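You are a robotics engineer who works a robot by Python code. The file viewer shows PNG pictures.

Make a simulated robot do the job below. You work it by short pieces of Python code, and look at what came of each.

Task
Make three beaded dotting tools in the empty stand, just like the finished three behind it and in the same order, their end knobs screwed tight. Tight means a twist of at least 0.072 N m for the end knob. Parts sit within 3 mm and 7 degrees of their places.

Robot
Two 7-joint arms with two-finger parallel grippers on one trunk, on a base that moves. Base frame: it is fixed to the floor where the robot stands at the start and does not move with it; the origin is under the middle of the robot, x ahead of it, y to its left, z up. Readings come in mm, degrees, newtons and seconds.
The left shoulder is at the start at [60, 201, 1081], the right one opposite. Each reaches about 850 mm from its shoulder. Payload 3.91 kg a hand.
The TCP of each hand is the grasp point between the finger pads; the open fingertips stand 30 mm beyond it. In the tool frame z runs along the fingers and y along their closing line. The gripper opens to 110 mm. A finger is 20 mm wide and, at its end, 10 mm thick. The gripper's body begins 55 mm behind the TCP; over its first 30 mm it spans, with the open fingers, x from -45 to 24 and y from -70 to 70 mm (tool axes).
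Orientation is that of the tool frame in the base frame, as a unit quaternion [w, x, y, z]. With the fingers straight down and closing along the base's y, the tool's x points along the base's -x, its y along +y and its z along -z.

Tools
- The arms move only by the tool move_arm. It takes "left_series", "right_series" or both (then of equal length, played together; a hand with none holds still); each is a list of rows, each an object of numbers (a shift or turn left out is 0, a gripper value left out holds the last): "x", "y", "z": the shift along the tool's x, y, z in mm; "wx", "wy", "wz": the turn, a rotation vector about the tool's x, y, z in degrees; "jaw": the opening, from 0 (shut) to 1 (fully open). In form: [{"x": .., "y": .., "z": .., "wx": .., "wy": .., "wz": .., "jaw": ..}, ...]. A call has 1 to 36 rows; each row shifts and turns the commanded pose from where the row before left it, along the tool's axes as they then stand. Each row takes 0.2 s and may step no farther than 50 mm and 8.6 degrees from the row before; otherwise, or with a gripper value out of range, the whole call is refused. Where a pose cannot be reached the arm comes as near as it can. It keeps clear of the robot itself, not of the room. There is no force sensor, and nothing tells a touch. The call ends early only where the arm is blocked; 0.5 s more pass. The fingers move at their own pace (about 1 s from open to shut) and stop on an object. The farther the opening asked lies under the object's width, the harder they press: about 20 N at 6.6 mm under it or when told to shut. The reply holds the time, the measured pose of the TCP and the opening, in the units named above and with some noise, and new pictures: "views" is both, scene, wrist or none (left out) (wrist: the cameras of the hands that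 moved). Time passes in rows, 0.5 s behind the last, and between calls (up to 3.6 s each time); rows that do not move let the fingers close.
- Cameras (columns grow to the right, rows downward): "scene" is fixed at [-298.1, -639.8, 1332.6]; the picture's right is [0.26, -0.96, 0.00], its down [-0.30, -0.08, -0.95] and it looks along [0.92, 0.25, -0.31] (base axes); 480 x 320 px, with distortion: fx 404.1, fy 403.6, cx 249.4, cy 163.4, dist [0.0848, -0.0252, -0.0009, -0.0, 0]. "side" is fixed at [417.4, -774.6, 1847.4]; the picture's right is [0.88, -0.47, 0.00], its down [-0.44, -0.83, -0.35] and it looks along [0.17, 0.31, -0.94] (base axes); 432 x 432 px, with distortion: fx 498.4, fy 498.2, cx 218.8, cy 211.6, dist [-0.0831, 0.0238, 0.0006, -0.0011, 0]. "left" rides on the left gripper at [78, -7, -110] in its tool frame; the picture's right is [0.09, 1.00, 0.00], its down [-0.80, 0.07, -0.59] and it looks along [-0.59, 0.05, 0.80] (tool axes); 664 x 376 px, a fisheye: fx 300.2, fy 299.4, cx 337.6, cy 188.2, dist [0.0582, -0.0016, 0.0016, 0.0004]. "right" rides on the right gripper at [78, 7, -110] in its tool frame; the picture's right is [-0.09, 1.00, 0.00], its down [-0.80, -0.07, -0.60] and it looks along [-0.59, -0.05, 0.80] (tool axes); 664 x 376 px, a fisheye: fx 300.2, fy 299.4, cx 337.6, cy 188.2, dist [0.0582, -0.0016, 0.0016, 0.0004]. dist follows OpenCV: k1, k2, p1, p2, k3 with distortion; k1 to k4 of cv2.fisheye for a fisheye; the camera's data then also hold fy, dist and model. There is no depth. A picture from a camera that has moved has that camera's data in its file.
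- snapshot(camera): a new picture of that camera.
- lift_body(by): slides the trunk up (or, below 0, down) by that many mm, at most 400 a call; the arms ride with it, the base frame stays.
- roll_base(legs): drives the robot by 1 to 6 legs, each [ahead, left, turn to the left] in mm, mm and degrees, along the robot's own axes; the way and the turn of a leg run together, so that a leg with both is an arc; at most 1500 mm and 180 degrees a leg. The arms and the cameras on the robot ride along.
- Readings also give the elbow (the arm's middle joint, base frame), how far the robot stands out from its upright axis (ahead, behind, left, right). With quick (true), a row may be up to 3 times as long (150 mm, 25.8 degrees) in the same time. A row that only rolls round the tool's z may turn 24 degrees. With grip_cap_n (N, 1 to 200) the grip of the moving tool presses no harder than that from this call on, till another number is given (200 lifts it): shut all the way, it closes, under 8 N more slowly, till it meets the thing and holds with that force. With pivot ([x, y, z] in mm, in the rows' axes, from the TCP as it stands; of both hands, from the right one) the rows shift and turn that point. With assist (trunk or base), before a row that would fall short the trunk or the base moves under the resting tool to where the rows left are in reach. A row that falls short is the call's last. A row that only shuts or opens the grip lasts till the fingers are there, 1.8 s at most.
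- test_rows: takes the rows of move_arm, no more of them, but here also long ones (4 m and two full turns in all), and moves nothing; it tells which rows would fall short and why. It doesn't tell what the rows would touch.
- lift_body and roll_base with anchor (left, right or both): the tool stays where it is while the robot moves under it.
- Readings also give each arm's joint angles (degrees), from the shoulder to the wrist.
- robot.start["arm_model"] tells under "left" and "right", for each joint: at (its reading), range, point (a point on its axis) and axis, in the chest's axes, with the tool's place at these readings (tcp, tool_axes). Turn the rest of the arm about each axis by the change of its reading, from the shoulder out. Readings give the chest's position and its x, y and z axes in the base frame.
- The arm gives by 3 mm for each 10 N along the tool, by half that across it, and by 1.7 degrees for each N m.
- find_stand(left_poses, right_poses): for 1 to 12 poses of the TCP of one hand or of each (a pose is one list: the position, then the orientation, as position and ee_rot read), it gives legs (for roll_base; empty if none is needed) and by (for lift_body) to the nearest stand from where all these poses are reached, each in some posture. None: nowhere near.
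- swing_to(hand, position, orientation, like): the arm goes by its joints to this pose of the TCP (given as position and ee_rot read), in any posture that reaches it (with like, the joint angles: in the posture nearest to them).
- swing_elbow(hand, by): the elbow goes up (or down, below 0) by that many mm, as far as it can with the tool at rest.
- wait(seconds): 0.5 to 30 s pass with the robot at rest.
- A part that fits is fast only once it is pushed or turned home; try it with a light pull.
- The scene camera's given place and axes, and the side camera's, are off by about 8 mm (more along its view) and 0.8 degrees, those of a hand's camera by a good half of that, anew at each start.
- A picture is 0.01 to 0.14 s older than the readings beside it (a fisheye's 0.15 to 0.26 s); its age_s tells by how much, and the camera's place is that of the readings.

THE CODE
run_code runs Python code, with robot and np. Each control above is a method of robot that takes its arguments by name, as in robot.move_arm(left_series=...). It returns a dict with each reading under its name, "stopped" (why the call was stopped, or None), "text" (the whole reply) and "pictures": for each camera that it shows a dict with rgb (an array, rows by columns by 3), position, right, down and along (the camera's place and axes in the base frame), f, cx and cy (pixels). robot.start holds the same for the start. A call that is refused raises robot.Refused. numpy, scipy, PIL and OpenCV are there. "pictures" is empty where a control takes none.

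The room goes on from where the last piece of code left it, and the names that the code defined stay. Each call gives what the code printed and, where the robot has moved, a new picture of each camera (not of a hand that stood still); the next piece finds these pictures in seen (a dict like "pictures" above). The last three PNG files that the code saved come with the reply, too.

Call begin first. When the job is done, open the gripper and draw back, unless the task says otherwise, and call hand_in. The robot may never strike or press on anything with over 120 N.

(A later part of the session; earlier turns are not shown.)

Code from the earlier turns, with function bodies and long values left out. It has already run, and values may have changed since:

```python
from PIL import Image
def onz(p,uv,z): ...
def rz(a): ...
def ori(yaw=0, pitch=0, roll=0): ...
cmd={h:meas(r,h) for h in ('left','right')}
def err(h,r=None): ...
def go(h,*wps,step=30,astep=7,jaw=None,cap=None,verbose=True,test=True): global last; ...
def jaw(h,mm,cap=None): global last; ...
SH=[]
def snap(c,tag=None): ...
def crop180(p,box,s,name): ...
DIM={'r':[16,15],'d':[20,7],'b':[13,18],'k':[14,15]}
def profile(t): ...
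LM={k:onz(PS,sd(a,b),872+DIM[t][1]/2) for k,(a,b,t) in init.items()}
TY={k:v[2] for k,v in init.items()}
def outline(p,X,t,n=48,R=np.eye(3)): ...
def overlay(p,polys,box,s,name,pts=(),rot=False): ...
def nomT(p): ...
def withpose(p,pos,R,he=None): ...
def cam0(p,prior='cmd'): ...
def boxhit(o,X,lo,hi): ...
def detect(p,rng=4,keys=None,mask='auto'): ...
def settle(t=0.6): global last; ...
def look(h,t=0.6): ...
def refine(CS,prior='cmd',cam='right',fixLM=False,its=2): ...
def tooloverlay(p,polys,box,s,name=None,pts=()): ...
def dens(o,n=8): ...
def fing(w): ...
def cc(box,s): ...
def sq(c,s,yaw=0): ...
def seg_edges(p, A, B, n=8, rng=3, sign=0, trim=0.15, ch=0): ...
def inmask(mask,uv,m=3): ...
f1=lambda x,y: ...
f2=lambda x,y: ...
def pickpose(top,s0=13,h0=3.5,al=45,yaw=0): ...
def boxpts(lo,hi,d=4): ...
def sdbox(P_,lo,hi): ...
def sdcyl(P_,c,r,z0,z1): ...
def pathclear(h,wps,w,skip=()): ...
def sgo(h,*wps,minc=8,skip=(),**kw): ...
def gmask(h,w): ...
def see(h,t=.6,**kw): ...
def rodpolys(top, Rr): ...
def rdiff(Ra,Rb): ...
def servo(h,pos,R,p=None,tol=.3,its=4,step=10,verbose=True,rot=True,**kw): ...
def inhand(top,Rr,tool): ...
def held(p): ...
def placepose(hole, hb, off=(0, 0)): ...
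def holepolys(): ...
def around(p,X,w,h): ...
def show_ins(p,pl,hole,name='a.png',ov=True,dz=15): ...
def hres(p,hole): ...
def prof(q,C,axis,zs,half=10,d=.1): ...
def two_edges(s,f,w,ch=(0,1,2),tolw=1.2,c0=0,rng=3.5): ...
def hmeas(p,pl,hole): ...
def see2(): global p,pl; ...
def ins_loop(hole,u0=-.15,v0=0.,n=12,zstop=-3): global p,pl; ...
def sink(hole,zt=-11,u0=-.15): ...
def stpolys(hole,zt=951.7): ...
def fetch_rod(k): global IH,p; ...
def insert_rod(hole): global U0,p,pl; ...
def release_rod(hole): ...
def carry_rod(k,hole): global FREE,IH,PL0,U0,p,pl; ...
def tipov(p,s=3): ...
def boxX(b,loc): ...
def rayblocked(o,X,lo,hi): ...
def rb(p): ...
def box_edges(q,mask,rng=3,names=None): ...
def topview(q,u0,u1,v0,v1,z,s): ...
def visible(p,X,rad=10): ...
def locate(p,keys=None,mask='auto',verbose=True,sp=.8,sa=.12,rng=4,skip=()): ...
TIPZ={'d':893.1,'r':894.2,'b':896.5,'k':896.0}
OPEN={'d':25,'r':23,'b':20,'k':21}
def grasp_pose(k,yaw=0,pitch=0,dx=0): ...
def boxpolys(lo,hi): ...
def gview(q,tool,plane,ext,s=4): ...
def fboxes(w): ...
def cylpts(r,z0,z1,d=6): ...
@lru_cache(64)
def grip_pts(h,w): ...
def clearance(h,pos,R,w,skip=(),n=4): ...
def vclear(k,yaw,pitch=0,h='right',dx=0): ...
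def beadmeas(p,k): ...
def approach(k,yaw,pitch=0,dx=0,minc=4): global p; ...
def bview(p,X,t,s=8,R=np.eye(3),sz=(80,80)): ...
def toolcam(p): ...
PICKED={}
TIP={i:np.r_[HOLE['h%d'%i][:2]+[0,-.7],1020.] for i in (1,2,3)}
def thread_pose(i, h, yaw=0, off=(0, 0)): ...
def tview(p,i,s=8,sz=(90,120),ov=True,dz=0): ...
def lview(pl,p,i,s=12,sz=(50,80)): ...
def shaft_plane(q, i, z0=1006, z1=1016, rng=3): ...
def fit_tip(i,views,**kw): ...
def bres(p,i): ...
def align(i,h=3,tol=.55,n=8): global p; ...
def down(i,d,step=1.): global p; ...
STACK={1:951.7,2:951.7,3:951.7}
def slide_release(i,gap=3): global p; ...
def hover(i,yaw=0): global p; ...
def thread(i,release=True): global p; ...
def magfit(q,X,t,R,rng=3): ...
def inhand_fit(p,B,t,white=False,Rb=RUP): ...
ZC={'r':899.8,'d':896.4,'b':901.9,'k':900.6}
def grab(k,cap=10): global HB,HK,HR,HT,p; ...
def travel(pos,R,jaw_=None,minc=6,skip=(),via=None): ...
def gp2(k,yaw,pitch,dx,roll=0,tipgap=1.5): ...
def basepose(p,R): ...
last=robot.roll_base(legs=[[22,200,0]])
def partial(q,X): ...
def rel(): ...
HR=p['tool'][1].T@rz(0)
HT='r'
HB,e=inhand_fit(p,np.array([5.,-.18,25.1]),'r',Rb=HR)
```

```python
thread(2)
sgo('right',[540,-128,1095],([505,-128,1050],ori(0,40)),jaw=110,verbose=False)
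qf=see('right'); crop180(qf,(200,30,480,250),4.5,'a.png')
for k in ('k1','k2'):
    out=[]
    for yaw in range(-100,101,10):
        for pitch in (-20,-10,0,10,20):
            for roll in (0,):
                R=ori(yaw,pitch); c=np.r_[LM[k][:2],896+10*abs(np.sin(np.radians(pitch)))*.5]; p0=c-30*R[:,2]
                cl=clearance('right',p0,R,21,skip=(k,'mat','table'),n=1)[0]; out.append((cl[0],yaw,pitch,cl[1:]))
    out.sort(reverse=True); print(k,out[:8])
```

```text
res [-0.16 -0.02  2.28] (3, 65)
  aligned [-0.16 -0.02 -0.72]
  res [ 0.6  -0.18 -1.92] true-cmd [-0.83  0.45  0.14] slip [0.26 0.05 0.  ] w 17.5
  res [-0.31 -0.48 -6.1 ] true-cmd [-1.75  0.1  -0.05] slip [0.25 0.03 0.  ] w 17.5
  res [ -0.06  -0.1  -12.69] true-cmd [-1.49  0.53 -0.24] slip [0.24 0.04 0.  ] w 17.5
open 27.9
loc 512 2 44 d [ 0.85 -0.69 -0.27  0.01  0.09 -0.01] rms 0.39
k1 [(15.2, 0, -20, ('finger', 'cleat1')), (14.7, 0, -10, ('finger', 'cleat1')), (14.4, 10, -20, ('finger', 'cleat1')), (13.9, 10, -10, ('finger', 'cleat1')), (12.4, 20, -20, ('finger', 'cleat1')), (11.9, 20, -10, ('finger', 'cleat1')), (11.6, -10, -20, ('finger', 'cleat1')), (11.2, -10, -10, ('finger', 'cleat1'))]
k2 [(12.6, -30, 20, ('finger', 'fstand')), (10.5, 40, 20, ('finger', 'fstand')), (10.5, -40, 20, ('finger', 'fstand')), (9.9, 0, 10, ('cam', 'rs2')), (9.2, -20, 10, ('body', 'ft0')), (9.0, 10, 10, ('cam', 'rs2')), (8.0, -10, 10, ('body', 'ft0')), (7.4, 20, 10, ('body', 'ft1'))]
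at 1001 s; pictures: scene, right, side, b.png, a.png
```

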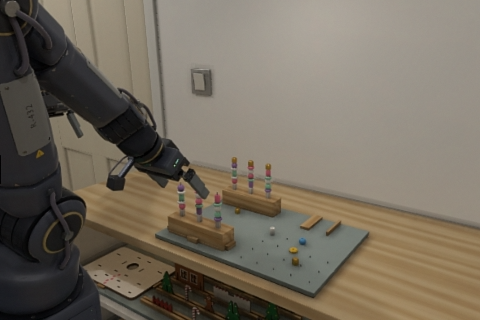

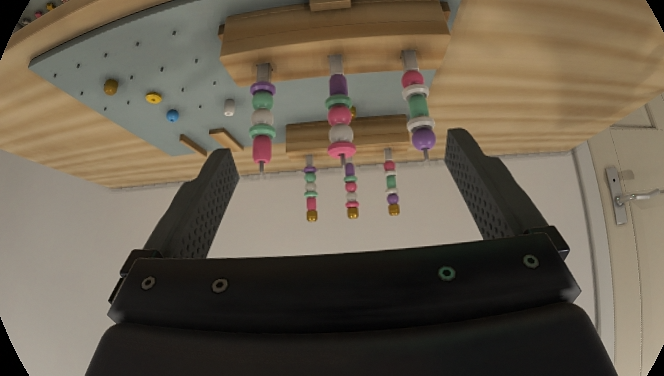

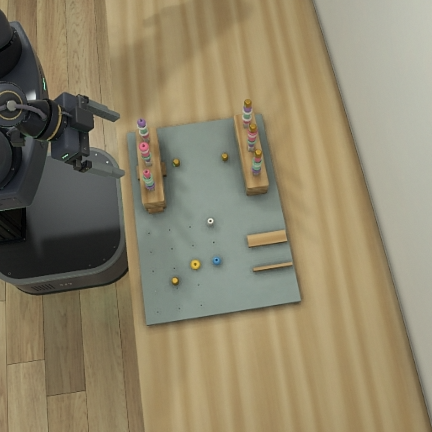

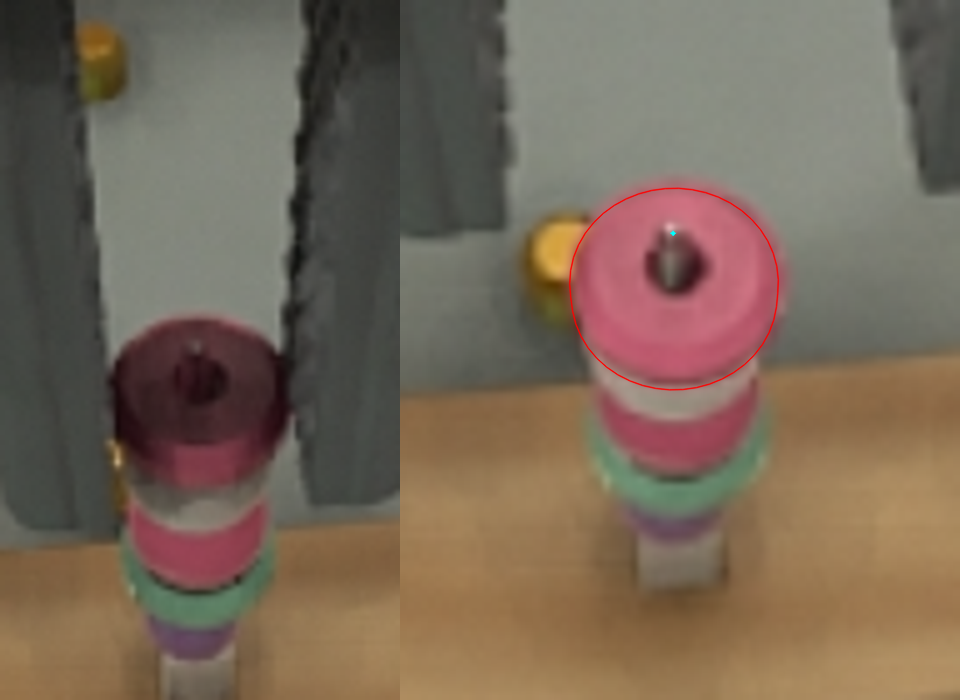

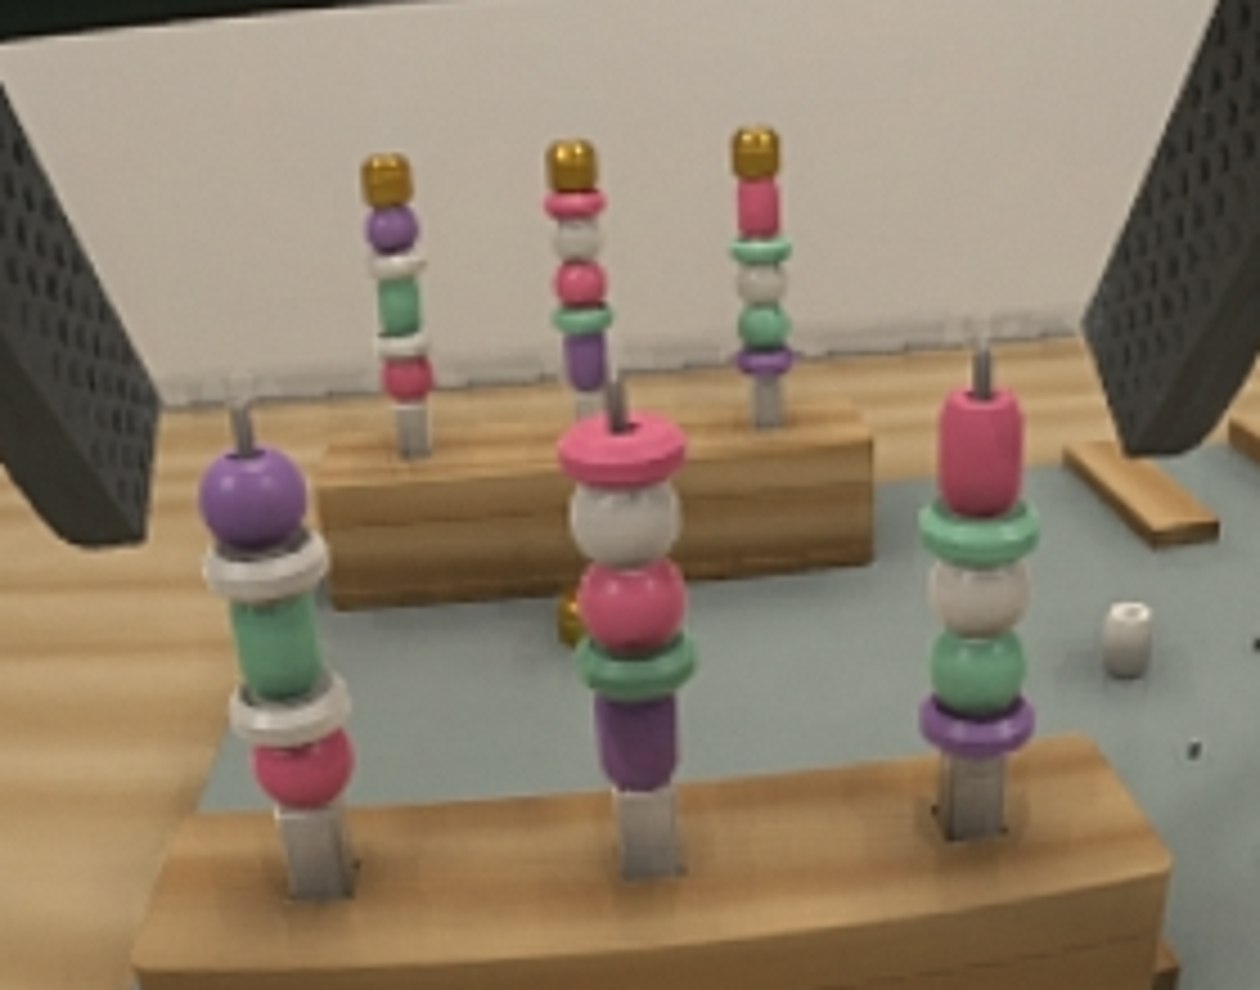

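```python
sgo('right',[505,-128,1095],([560,-128,1095],ori(0,10)),verbose=False)
print([(pi,vclear('k2',0,pi)) for pi in (6,8,10,12)])
p=approach('k2',0,9); grab('k2',8)
```

```text
[(6, (6.2, 'body', 'ft1')), (8, (9.5, 'body', 'ft1')), (10, (10.1, 'cam', 'rs2')), (12, (5.2, 'cam', 'rs2'))]
loc 513 1 44 d [-0.49 -0.26  0.23  0.04 -0.15  0.1 ] rms 0.11
bead re-measured [-0.19 -0.35  0.  ] rms 0.24 grow -0.41
  moved [  2.83   1.3  -19.74] -> res [ 2.17  1.16 -0.27] [ 0.26 -0.27  0.18] nlm (0, 37) meas-true [1.52 0.27 0.08]
  moved [ -2.17  -1.16 -13.73] -> res [-0.88 -0.29 -0.17] [ 0.23 -0.16  0.17] nlm (0, 34) meas-true [ 0.92  0.63 -0.12]
  res(tool) [-0.4   0.32  0.13] (0, 32)
width 14.3
expected in hand [ 0.22 -0.66 27.  ]
in hand [ 0.45  0.08 27.  ] rms 0.66 grow -0.19 w 14.3
at 1019 s; pictures: scene, right, side, a.png
```

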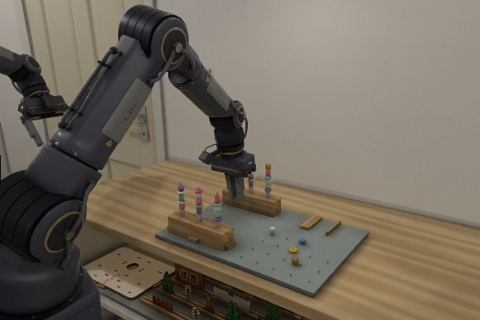

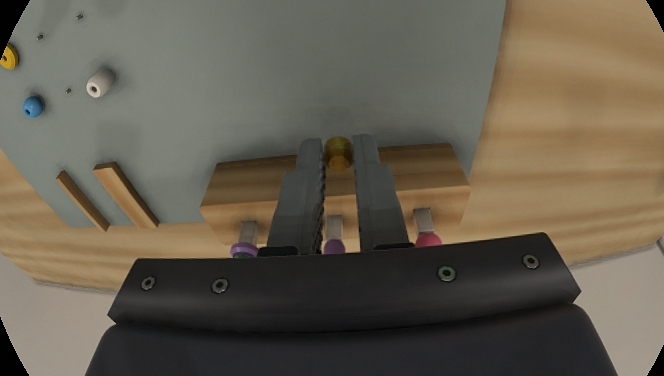

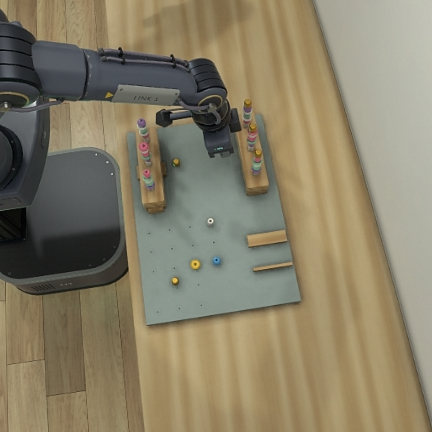

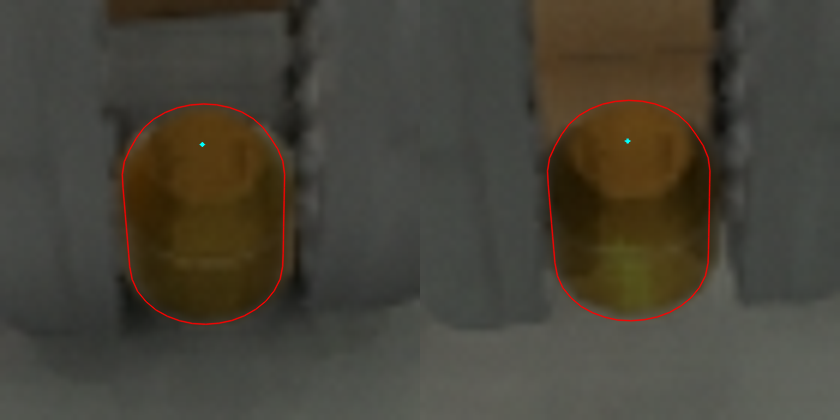

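```python
DIM['k']=[14,14.2]; ZC['k']=899.7
_prof=profile
def profile(t):
    if t=='k': return np.array([[6.7,-7.1],[7,-6.7],[7,3.4],[6.3,5.3],[4.7,7.1]])
    return _prof(t)
zpick=[q for q in SH if q['cam']=='right'][-2]; zp=locate(zpick,mask=gmask('right',14))['tool']; print(zp[0])
HB=zp[1].T@(np.r_[PICKED['k2'][:2],899.7]-zp[0]); HB[1]=-.18
tgt=np.array([710,-308,899.7]); Rk=zp[1]; pk=tgt-Rk@HB
travel(pk+[0,0,25],Rk,skip=('mat','table'))
p=see('right'); X,e=inhand_fit(p,HB,'k',Rb=HR); print(HB,X,e); im1=bview(toolcam(p),X,'k',7,HR,(70,70))
p=servo('right',pk+[0,0,4],Rk,p,its=1,step=6)
p=servo('right',pk+[0,0,0],Rk,p,its=2,step=1.5,rot=False,tol=.6)
print(p['tool'][0]-pk)
jaw('right',23); go('right',cmd['right'][0]+[0,0,40],step=8,verbose=False)
p=see('right'); e=magfit(p,tgt,'k',np.eye(3)); LM['k2']=onz(p,e['uv'],899.7); print(LM['k2'],e)
Image.fromarray(np.hstack([im1,bview(p,LM['k2'],'k',7,sz=(70,70))])).save('a.png')
```

```text
loc 517 0 33 d [ 0.19 -1.22  0.2   0.19 -0.07  0.06] rms None
[ 720.47 -119.13  927.3 ]
loc 519 2 44 d [ 0.56  0.31  0.97 -0.04 -0.05  0.02] rms 0.24
[ 0.35 -0.18 27.89] [-0.46 -0.33 27.89] {'uv': array([337.88, 155.21]), 'off': array([-0.15,  1.4 ]), 'grow': np.float64(0.09712174349439101), 'rms': 0.2134441978609532}
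  moved [  0.18  -0.38 -18.07] -> res [-0.68 -0.95  1.45] [-0.1   0.04 -0.03] nlm (2, 34) meas-true [-0.64 -0.03 -0.15]
  moved [ 0.68  0.95 -5.45] -> res [1.29 0.65 0.51] [-0.1   0.02 -0.01] nlm (2, 30) meas-true [0.04 0.47 0.09]
  moved [-1.29 -0.65 -0.51] -> res [ 0.12 -0.33 -0.13] [-0.1   0.04 -0.02] nlm (2, 29) meas-true [-1.62  0.45 -0.17]
[ 0.12 -0.33 -0.13]
loc 523 2 44 d [ 0.75  0.03 -0.64  0.07 -0.01 -0.1 ] rms 0.27
[ 709.73 -308.13  899.7 ] {'uv': array([337.3 , 109.97]), 'off': array([-0.26, -0.36]), 'grow': np.float64(-0.2177717536338548), 'rms': 0.13478330978251052}
at 1032 s; pictures: scene, right, side, a.png
```

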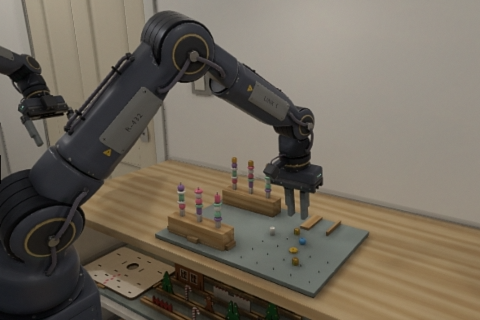

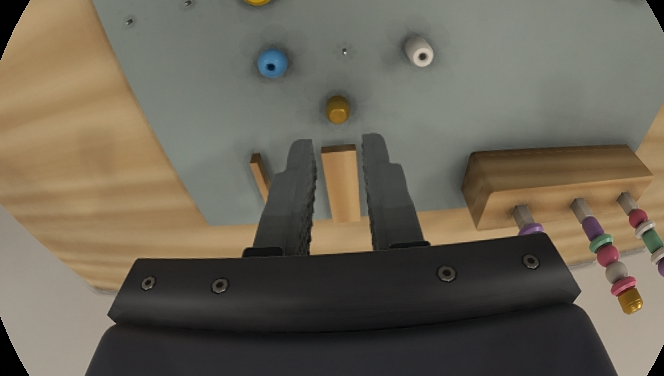

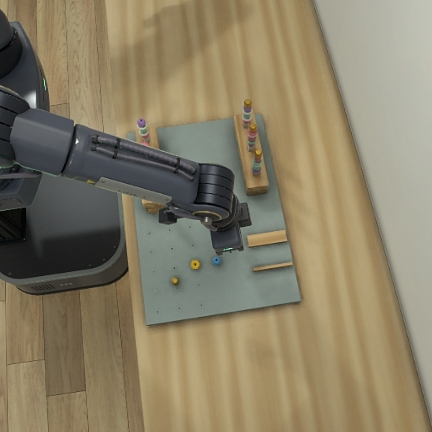

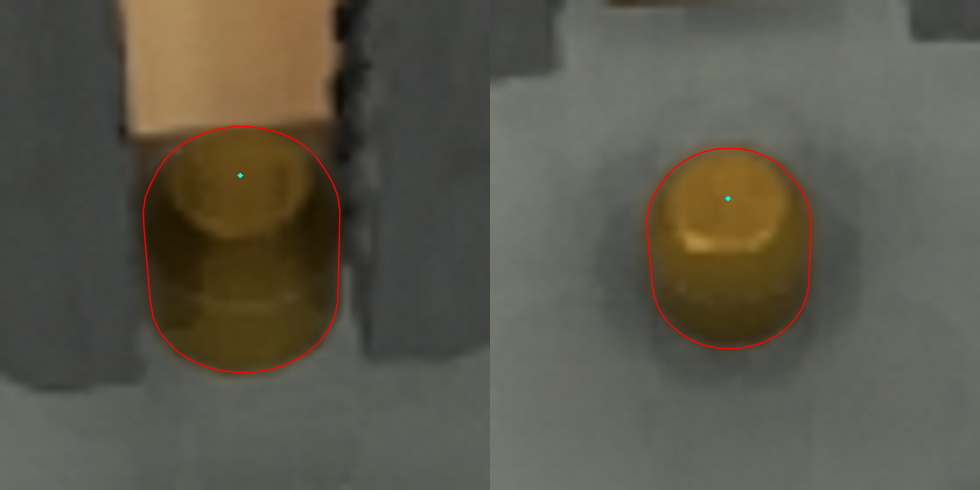

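```python
TIPZ['k']=898.8; OPEN['k']=22
p=approach('k2',0)
w=jaw('right',0,cap=10); p=see('right',skip=('k2',),verbose=False); z0=p['tool'][0][2]; c0=cmd['right'][0][2]; print(w,z0-30)
for i in range(14):
    go('right',cmd['right'][0]+[0,0,-1],verbose=False); p=see('right',skip=('k2',),verbose=False)
    dz=z0-p['tool'][0][2]; dc=c0-cmd['right'][0][2]
    print('cmd down %.1f true down %.2f (meas %.2f) force ~%.1f N'%(dc,dz,z0-p['meas'][0][2],(dc-dz)/.3),p['w'])
    if dz>3.6 or dc-dz>10: break
jaw('right',22); go('right',cmd['right'][0]*[1,1,0]+[0,0,c0+25],step=8)
```

```text
loc 524 2 45 d [ 1.24 -0.42 -0.7  -0.02 -0.02 -0.01] rms 0.33
bead re-measured [-0.12  0.04  0.  ] rms 0.17 grow -0.35
  moved [ -1.13   2.94 -22.2 ] -> res [-1.59  1.47 -0.  ] [-0.16 -0.41  0.14] nlm (2, 32) meas-true [-0.89  0.58  0.7 ]
  moved [  1.59  -1.47 -12.2 ] -> res [ 0.59  1.06 -0.26] [-0.18 -0.38  0.11] nlm (2, 29) meas-true [-0.58  0.28  0.86]
  res(tool) [ 0.34 -1.07  0.96] (2, 28)
  res(tool) [ 0.35  0.13 -0.08] (2, 28)
13.8 899.1200942937186
cmd down 1.0 true down 0.14 (meas -0.48) force ~2.9 N 13.8
cmd down 2.0 true down 0.43 (meas 0.52) force ~5.2 N 13.8
cmd down 3.0 true down 0.81 (meas 0.52) force ~7.3 N 13.8
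cmd down 4.0 true down 1.26 (meas 0.42) force ~9.1 N 13.8
cmd down 5.0 true down 2.54 (meas 1.52) force ~8.2 N 14.1
cmd down 6.0 true down 3.35 (meas 3.22) force ~8.8 N 14.0
cmd down 7.0 true down 3.92 (meas 3.32) force ~10.3 N 14.0
right at [ 709.83 -306.98  954.34] err [-0.43 -0.36 -2.14] [-0.36 -0.08  0.15] w 22.1 J [11.5, 41.1, -11.5, 70.9, -13.0, 61.8, -14.1] chestz 1079.5
at 1054 s; pictures: scene, right, side
```

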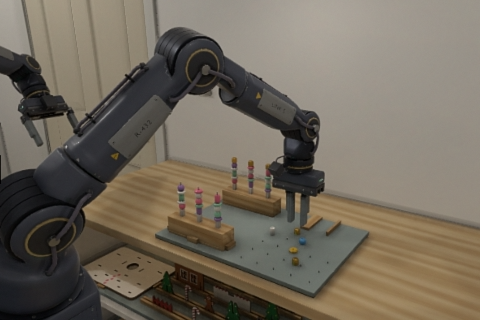

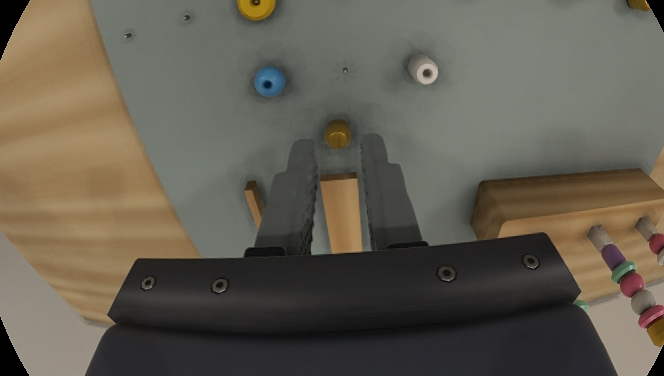

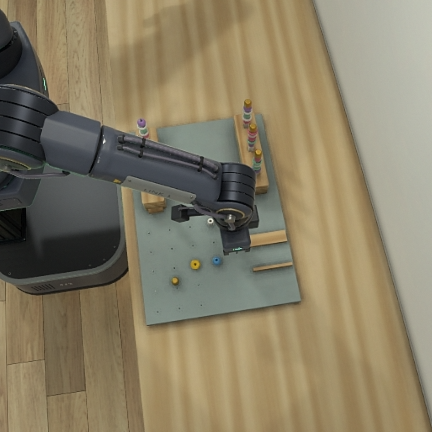

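```python
def sliptest(N):
    global p
    p0,R=grasp_pose('k2',0)
    p=see('right',skip=('k2',),verbose=False); p=servo('right',p0+[0,0,6],R,p,its=1,step=6,skip=('k2',),verbose=False,rot=False)
    p=servo('right',p0,R,p,its=2,step=1.5,skip=('k2',),rot=False,tol=.7,verbose=False)
    w=jaw('right',0,cap=N); p=see('right',skip=('k2',),verbose=False); z0=p['tool'][0][2]; c0=cmd['right'][0][2]; print('N',N,w,z0-30,'true-cmd',z0-c0)
    for i in range(16):
        go('right',cmd['right'][0]+[0,0,-1],verbose=False); p=see('right',skip=('k2',),verbose=False)
        dz=z0-p['tool'][0][2]; dc=c0-cmd['right'][0][2]
        print('cmd down %.1f true down %.2f force ~%.1f N  true-cmd %.2f'%(dc,dz,(dc-dz)/.3,p['tool'][0][2]-cmd['right'][0][2]),p['w'])
        if dz>3.8 or dc-dz>11: break
    go('right',cmd['right'][0]+[0,0,dc-dz],verbose=False)
    jaw('right',22); go('right',cmd['right'][0]*[1,1,0]+[0,0,c0+25],step=8,verbose=False)
    p=see('right',skip=('k2',),verbose=False); e=magfit(p,LM['k2'],'k',np.eye(3)); LM['k2']=onz(p,e['uv'],899.7); print(LM['k2'])
sliptest(20)
```

```text
N 20 13.7 899.5127617032109 true-cmd -1.1123317879004162
cmd down 1.0 true down 0.07 force ~3.1 N  true-cmd -0.18 13.7
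cmd down 2.0 true down 0.04 force ~6.5 N  true-cmd 0.85 13.7
cmd down 3.0 true down 0.11 force ~9.6 N  true-cmd 1.77 13.7
cmd down 4.0 true down 0.43 force ~11.9 N  true-cmd 2.46 13.7
cmd down 5.0 true down 0.73 force ~14.2 N  true-cmd 3.16 13.7
cmd down 6.0 true down 1.81 force ~14.0 N  true-cmd 3.08 13.6
cmd down 7.0 true down 2.73 force ~14.2 N  true-cmd 3.15 13.6
cmd down 8.0 true down 3.80 force ~14.0 N  true-cmd 3.08 13.6
[ 709.31 -306.65  899.7 ]
at 1072 s; pictures: scene, side
```

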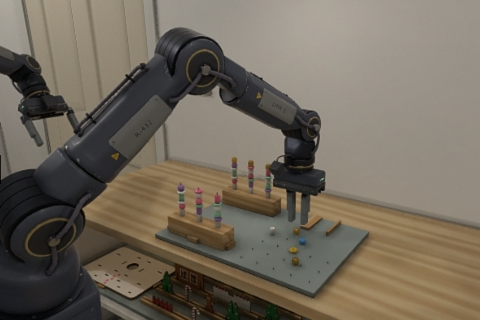

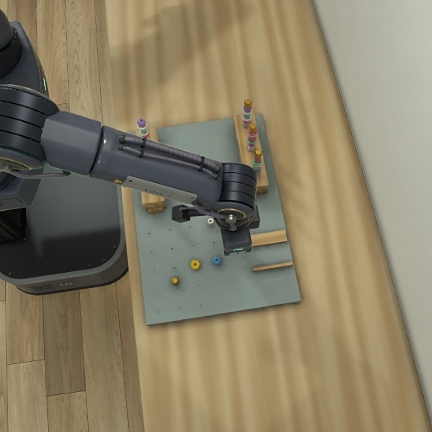

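```python
settle(0.5); print(last['text'])
print('cmd',cmd['right'][0],'err',err('right'))
print({k:v for k,v in LM.items()}); print(TIP,STACK)
p=see('right')
overlay(p,[outline(p,LM[k],TY[k])[0] for k in ('k2','wb','br','yd')],(200,0,480,200),4,'a.png');
```

```text
clock: 1072.9
left_position: [665.0, 189.4, 1078.3]
left_ee_rot: [0.174, 0.779, 0.549, -0.248]
left_width: 109.8
left_joint angles: [35.8, 13.8, 14.0, 94.1, 10.9, 78.5, -115.0]
left_elbow: [415.0, 326.8, 1371.3]
right_position: [564.0, -528.8, 952.9]
right_ee_rot: [0.001, 0.17, 0.986, -0.003]
right_width: 22.0
right_joint angles: [11.6, 41.1, -11.5, 70.6, -13.0, 62.1, -14.3]
right_elbow: [333.3, -370.5, 1305.3]
trunk travel left (down, up): [-525.0, 65.0]
robot x, y, heading: [177.8, 34.8, -19.5]
stands out: [596.0, 287.0, 489.0, 457.0]
chest position: [182.4, 31.2, 1079.5]
chest axes: [[0.9436, -0.3312, -0.002], [0.3312, 0.9436, 0.0], [0.0019, -0.0006, 1.0]]
cmd [ 710.54 -307.45  955.63] err (array([-1.84, -1.52, -2.73]), array([-0.38,  0.03,  0.17]))
{'k1': array([ 621.59, -116.92,  900.76]), 'wb': array([ 674.24, -261.07,  902.26]), 'br': array([ 674.49, -340.99,  899.88]), 'yd': array([ 632.47, -341.21,  896.6 ]), 'k3': array([ 589.43, -369.25,  900.48]), 'k2': array([ 709.31, -306.65,  899.7 ])}
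{1: array([ 568.11,  -73.43, 1020.  ]), 2: array([ 567.73, -128.31, 1020.  ]), 3: array([ 567.67, -183.4 , 1020.  ])} {1: 1012.5, 2: 1012.5, 3: 1012.5}
loc 551 3 35 d [ 1.73  0.53  0.62  0.05 -0.03  0.07] rms 0.29
at 1073 s; pictures: scene, side, a.png
```

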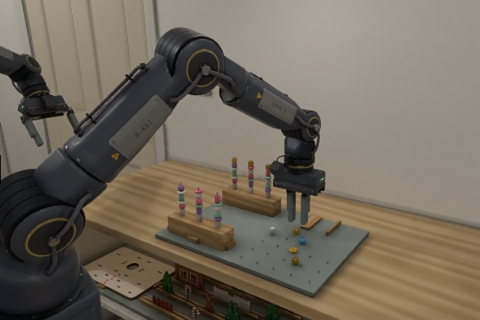

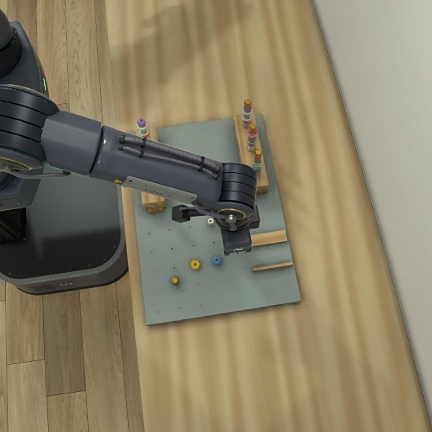

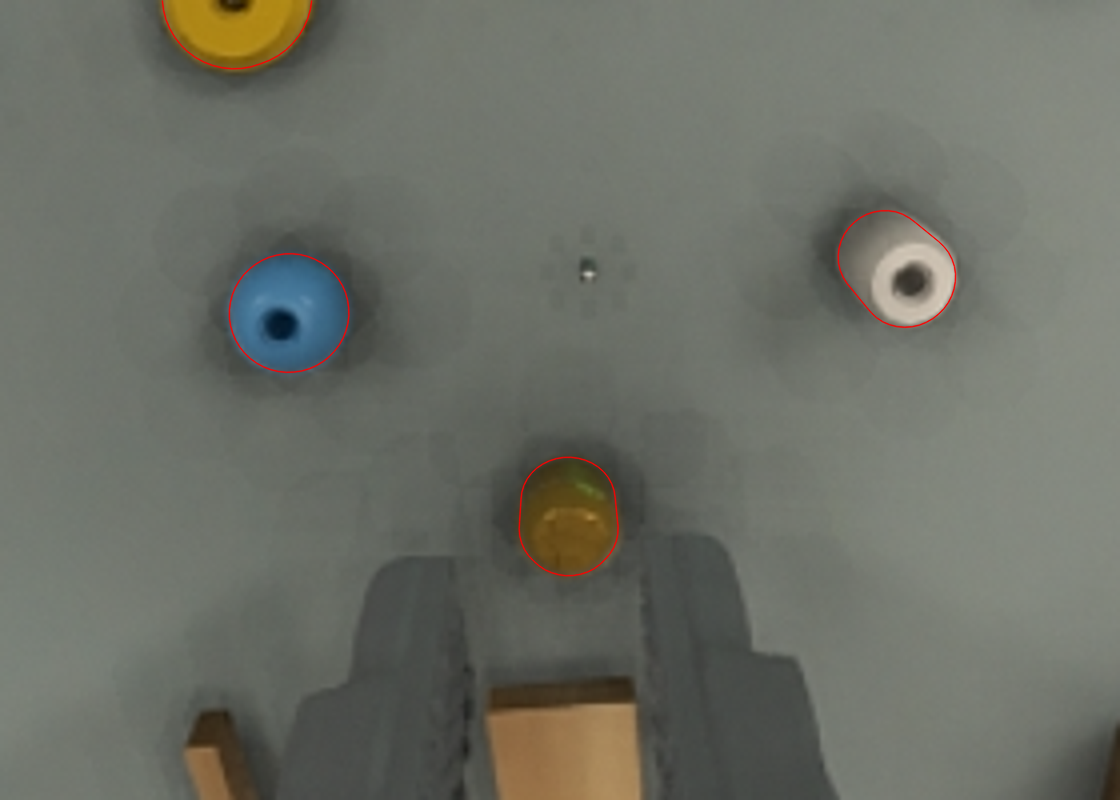

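```python
TIPZ['k']=895.6
print([(y,vclear('k1',y)) for y in (0,10,20,30)])
p=approach('k1',5,minc=3)
for i in range(5):
    e=magfit(p,np.r_[LM['k1'][:2],899.7],'k',np.eye(3)); K=onz(p,e['uv'],899.7); d=K-p['tool'][0]; d[2]=TIPZ['k']+30-p['tool'][0][2]
    print('knob rel',d,'rms %.2f'%e['rms'])
    if np.abs(d[:2]).max()<.45 and abs(d[2])<.8: break
    go('right',cmd['right'][0]+d*.7,verbose=False); p=see('right',verbose=False,skip=('k1',))
LM['k1']=K
grab('k1',15); HB[1]=-.18
def hover_knob(i,yaw=0):
    global p
    p1,R1=thread_pose(i,19,yaw); travel(p1,R1); p=see('right'); p=servo('right',p1,R1,p,its=2,tol=.7)
    X,e=inhand_fit(p,HB,HT,False,HR); print('in hand now',X,'rms',e['rms'])
    Image.fromarray(np.hstack([tview(p,i,10,(60,90)),tview(p,i,10,(60,90),False)])).save('c.png')
hover_knob(1)
```

```text
[(0, (5.2, 'cam', 'r2')), (10, (4.3, 'cam', 'r2')), (20, (1.7, 'body', 'rs1')), (30, (-1.2, 'body', 'rs1'))]
loc 552 3 18 d [-0.24  0.09 -1.09  0.02  0.05  0.02] rms 0.23
bead re-measured [-0.11  0.41  0.  ] rms 0.13 grow -0.48
  moved [  2.09  -0.66 -19.21] -> res [-1.14 -0.59 -0.33] [-0.25  0.1   0.38] nlm (2, 12) meas-true [ 0.33 -0.27  0.63]
  moved [  1.14   0.59 -11.87] -> res [ 2.1  -0.15  1.4 ] [-0.29  0.04  0.4 ] nlm (1, 4) meas-true [-0.45 -0.16 -0.7 ]
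  res(tool) [-0.27 -0.6  -0.58] (2, 3)
  res(tool) [ 0.14 -0.02 -0.12] (2, 3)
knob rel [ 0.33  0.36 -0.12] rms 0.59
width 14.1
expected in hand [-0.27  0.95 25.93]
in hand [-1.05 -0.35 25.93] rms 0.31 grow 0.09 w 14.1
loc 559 4 67 d [-0.46 -0.38  0.62 -0.11  0.02 -0.09] rms 0.18
  moved [3.21 1.45 1.81] -> res [ 0.05 -0.64 -0.09] [0.16 0.14 0.06] nlm (4, 71) meas-true [ 0.42  0.08 -0.63]
in hand now [-1.03 -0.33 25.93] rms 0.2069182363502816
at 1093 s; pictures: scene, right, side, a.png, c.png
```

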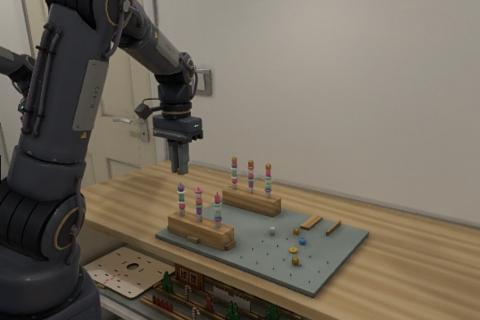

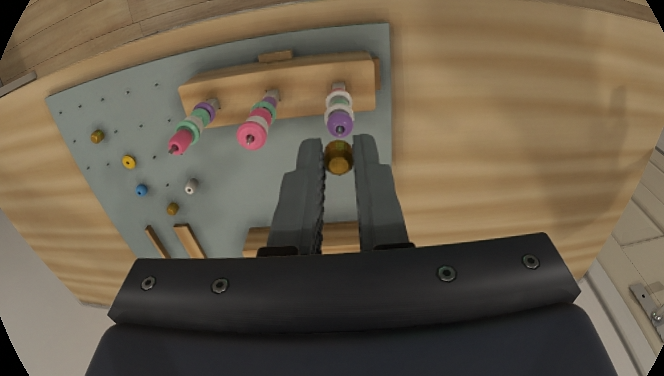

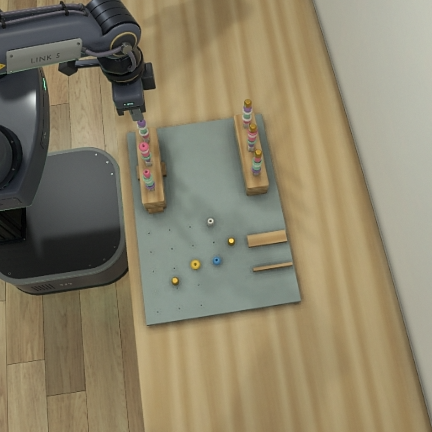

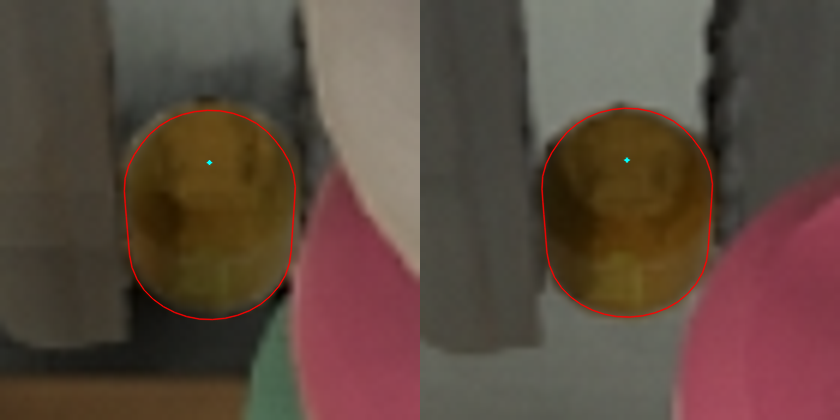

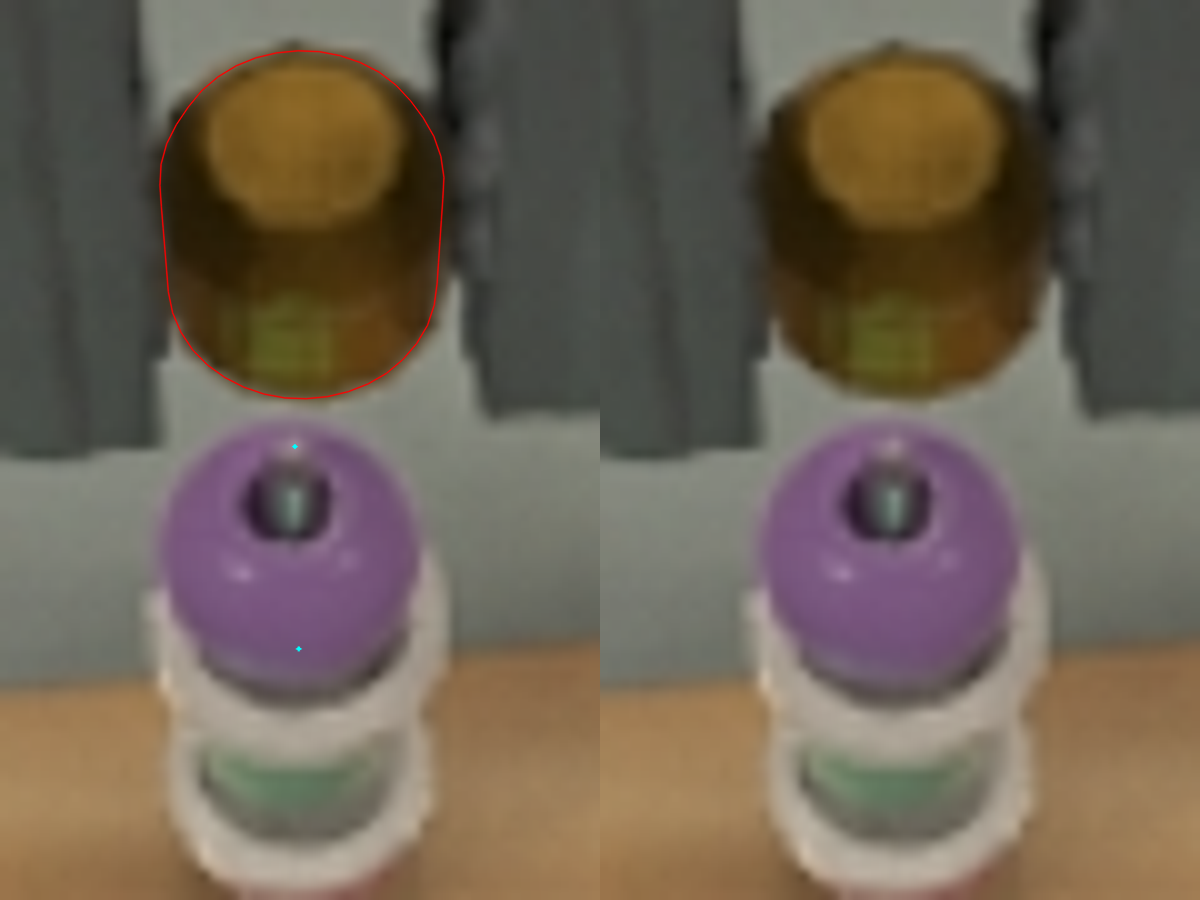

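```python
HB=np.array([-1.04,-.25,25.93])
sgo('left',([600,250,1060],ori(-100,40)),([607,60,1030],ori(-106,45)),verbose=False)
p=see('right',verbose=False)
p1,R1=thread_pose(1,7); p=servo('right',p1,R1,p,its=1,step=4,rot=False,verbose=False)
assert align(1,h=2.5,tol=.45,n=10)
PL0=see('left')
def lsnap():
    q=snap('left')
    for k in ('position','right','down','along','tool'): q[k]=PL0[k]
    return q
def kview(i,s=8,ov=False):
    q=lsnap(); X=p['tool'][0]+p['tool'][1]@HB
    return overlay(q,[outline(q,X,'k')[0]] if ov else [],around(q,TIP[i],44,60),s,None,rot=True)
ims=[kview(1,8,True)]
def kstat(i,tag=''):
    X,e=inhand_fit(p,HB,'k',False,HR); d=p['tool'][0]-cmd['right'][0]
    print(tag,'res',bres(p,i),'true-cmd',d,'yawlag %.2f'%rdiff(p['tool'][1],cmd['right'][1])[2],'slip',(X-HB)[:2],'w',p['w'],p['nlm'],'J7',last['right_joint angles'][6]); return d
d0=kstat(1)
for j in range(9):
    e=bres(p,1); lat=np.where(np.abs(e[:2])>.5,-e[:2]*.5,0)
    go('right',cmd['right'][0]+[lat[0],lat[1],-1.1],step=.6,verbose=False); p=see('right',verbose=False); d=kstat(1)
    if j%3==2: ims.append(kview(1))
    if d[2]-d0[2]>2 or bres(p,1)[2]<-6.5: break
ims.append(kview(1))
Image.fromarray(np.hstack(ims)).save('a.png'); Image.fromarray(tview(p,1,10,(60,90))).save('b.png')
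```

```text
res [-0.2   0.04  1.96] (4, 68)
  aligned [-0.2   0.04 -0.54]
loc 564 3 53 d [ 0.03 -2.87  2.03 -0.07  0.1   0.12] rms 0.23
 res [-0.2   0.04  1.96] true-cmd [-1.87 -1.47 -2.15] yawlag 0.12 slip [ 0.04 -0.04] w 14.1 (4, 68) J7 24.6
 res [0.25 0.64 1.55] true-cmd [-1.41 -0.89 -1.46] yawlag 0.13 slip [ 0.04 -0.08] w 14.1 (4, 68) J7 24.6
 res [-0.15  0.79  0.64] true-cmd [-1.82 -0.41 -1.27] yawlag 0.14 slip [ 0.05 -0.07] w 14.1 (4, 68) J7 24.7
 res [-0.09  0.82  0.61] true-cmd [-1.76  0.03 -0.2 ] yawlag 0.13 slip [ 0.05 -0.05] w 14.1 (4, 68) J7 24.7
 res [-0.41  0.15 -1.13] true-cmd [-2.08 -0.24 -0.85] yawlag 0.14 slip [ 0.06 -0.08] w 14.1 (4, 68) J7 24.6
 res [-0.53 -0.51 -2.52] true-cmd [-2.2  -0.91 -1.13] yawlag 0.14 slip [ 0.05 -0.07] w 14.1 (4, 68) J7 24.6
 res [-0.13 -0.57 -3.59] true-cmd [-2.05 -1.24 -1.1 ] yawlag 0.12 slip [ 0.06 -0.06] w 14.1 (4, 67) J7 24.6
 res [-0.51 -0.46 -4.24] true-cmd [-2.42 -1.43 -0.66] yawlag 0.14 slip [ 0.07 -0.04] w 14.1 (4, 67) J7 24.6
 res [ 0.28 -0.27 -6.67] true-cmd [-1.92 -1.23 -1.98] yawlag 0.13 slip [ 0.04 -0.03] w 14.1 (4, 66) J7 24.5
at 1112 s; pictures: scene, right, left, side, a.png, b.png
```

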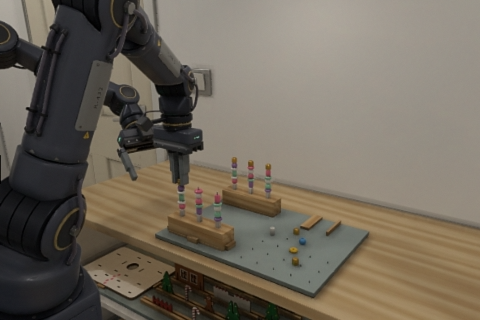

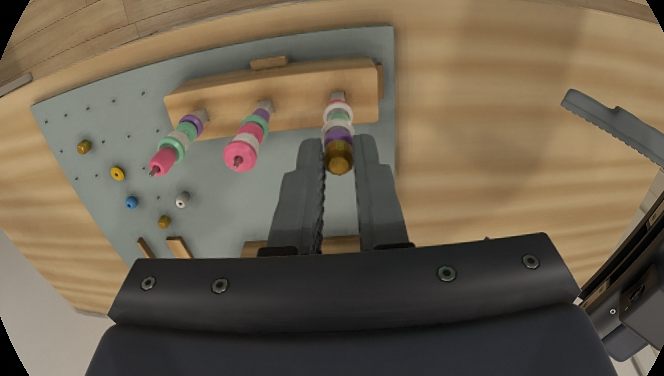

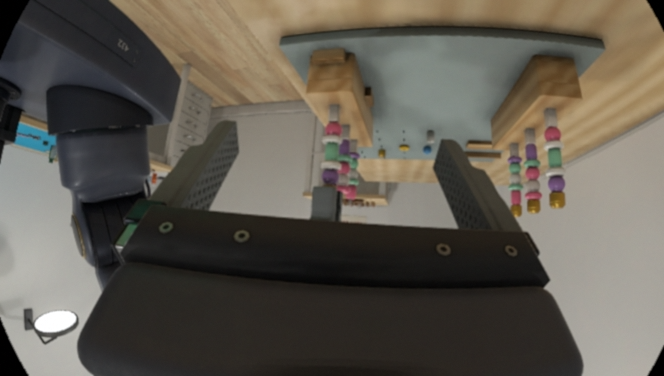

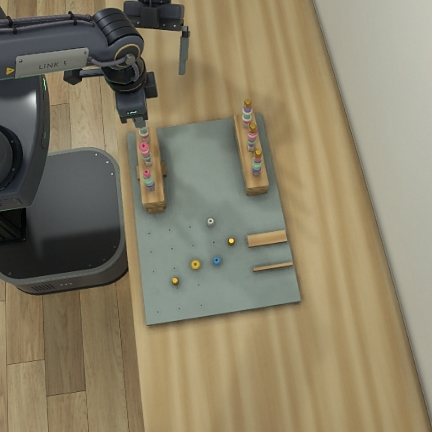

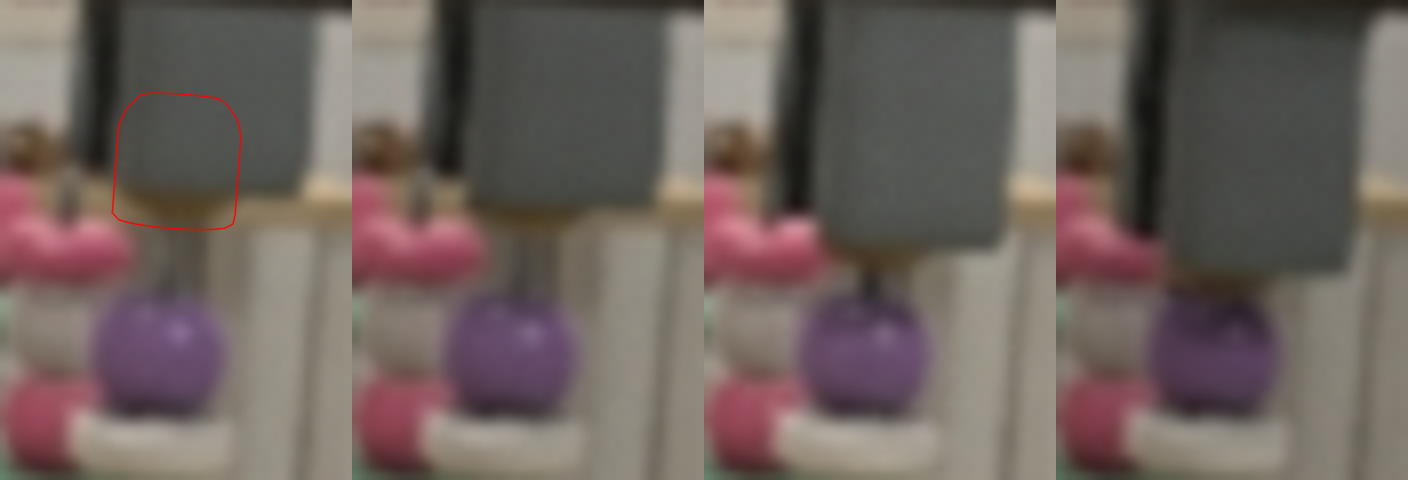

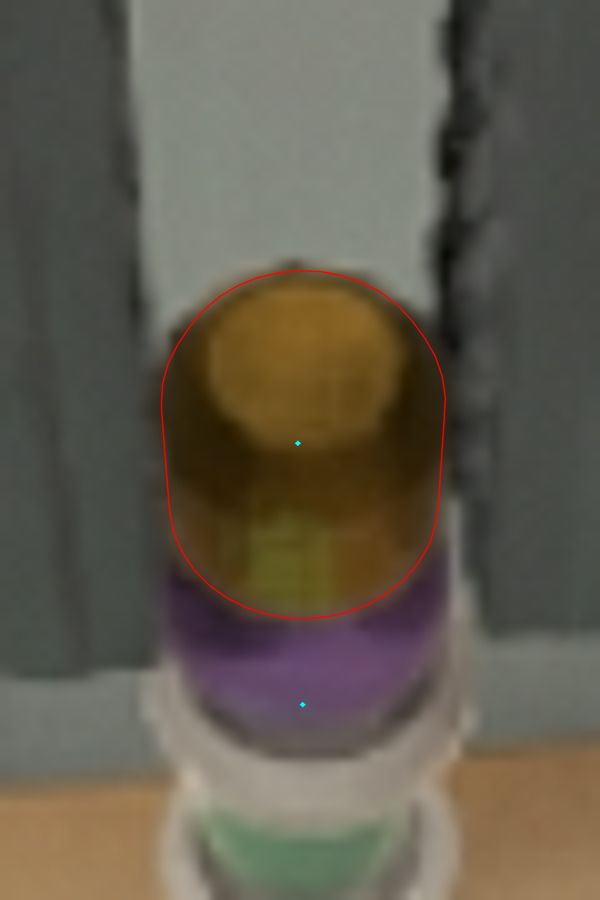

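```python
for j in range(3):
    go('right',cmd['right'][0]+[0,0,-.8],step=.4,verbose=False); p=see('right',verbose=False); d=kstat(1)
    if d[2]>-.2: break
def turn(deg,dz=0,astep=8,ecc=True,lat=(0,0)):
    # deg>0: clockwise seen from above, about the knob's axis
    global last
    p0,R0=cmd['right']; n=int(np.ceil(abs(deg)/astep)); B=np.r_[HB[:2],0] if ecc else np.zeros(3); wps=[]
    for k in range(1,n+1):
        R=R0@rz(deg*k/n); wps.append((p0+R0@B-R@B+np.r_[lat,dz]*k/n,R))
    go('right',*wps,astep=astep+.3,verbose=False)
ims=[kview(1)]; ims2=[tview(p,1,7,(50,70),False)]
for j in range(3):
    turn(45); p=see('right',verbose=False); kstat(1,'cw'); ims.append(kview(1)); ims2.append(tview(p,1,7,(50,70),False))
Image.fromarray(np.hstack(ims)).save('a.png');Image.fromarray(np.hstack(ims2)).save('b.png')
```

```text
res [ 0.24 -0.29 -6.6 ] true-cmd [-1.95 -1.24 -1.12] yawlag 0.13 slip [ 0.03 -0.  ] w 14.1 (4, 66) J7 24.6
 res [ 0.16 -0.1  -6.68] true-cmd [-2.05 -1.02 -0.4 ] yawlag 0.12 slip [ 0.03 -0.03] w 14.1 (4, 66) J7 24.7
 res [ 0.06  0.28 -6.99] true-cmd [-2.19 -0.65  0.1 ] yawlag 0.12 slip [-0.05 -0.03] w 14.1 (4, 66) J7 24.7
cw res [ 0.32 -1.06 -7.97] true-cmd [-1.87 -1.87 -0.89] yawlag 0.13 slip [-0.7 -0.1] w 13.8 (0, 72) J7 67.9
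cw res [-0.66 -0.52 -7.96] true-cmd [-2.88 -1.37 -0.87] yawlag -0.34 slip [-0.71 -0.21] w 13.8 (0, 57) J7 111.1
cw res [-0.93 -0.43 -7.8 ] true-cmd [-3.16 -1.3  -0.71] yawlag 0.16 slip [-0.72 -0.24] w 13.8 (3, 40) J7 152.9
at 1122 s; pictures: scene, right, side, a.png, b.png
```

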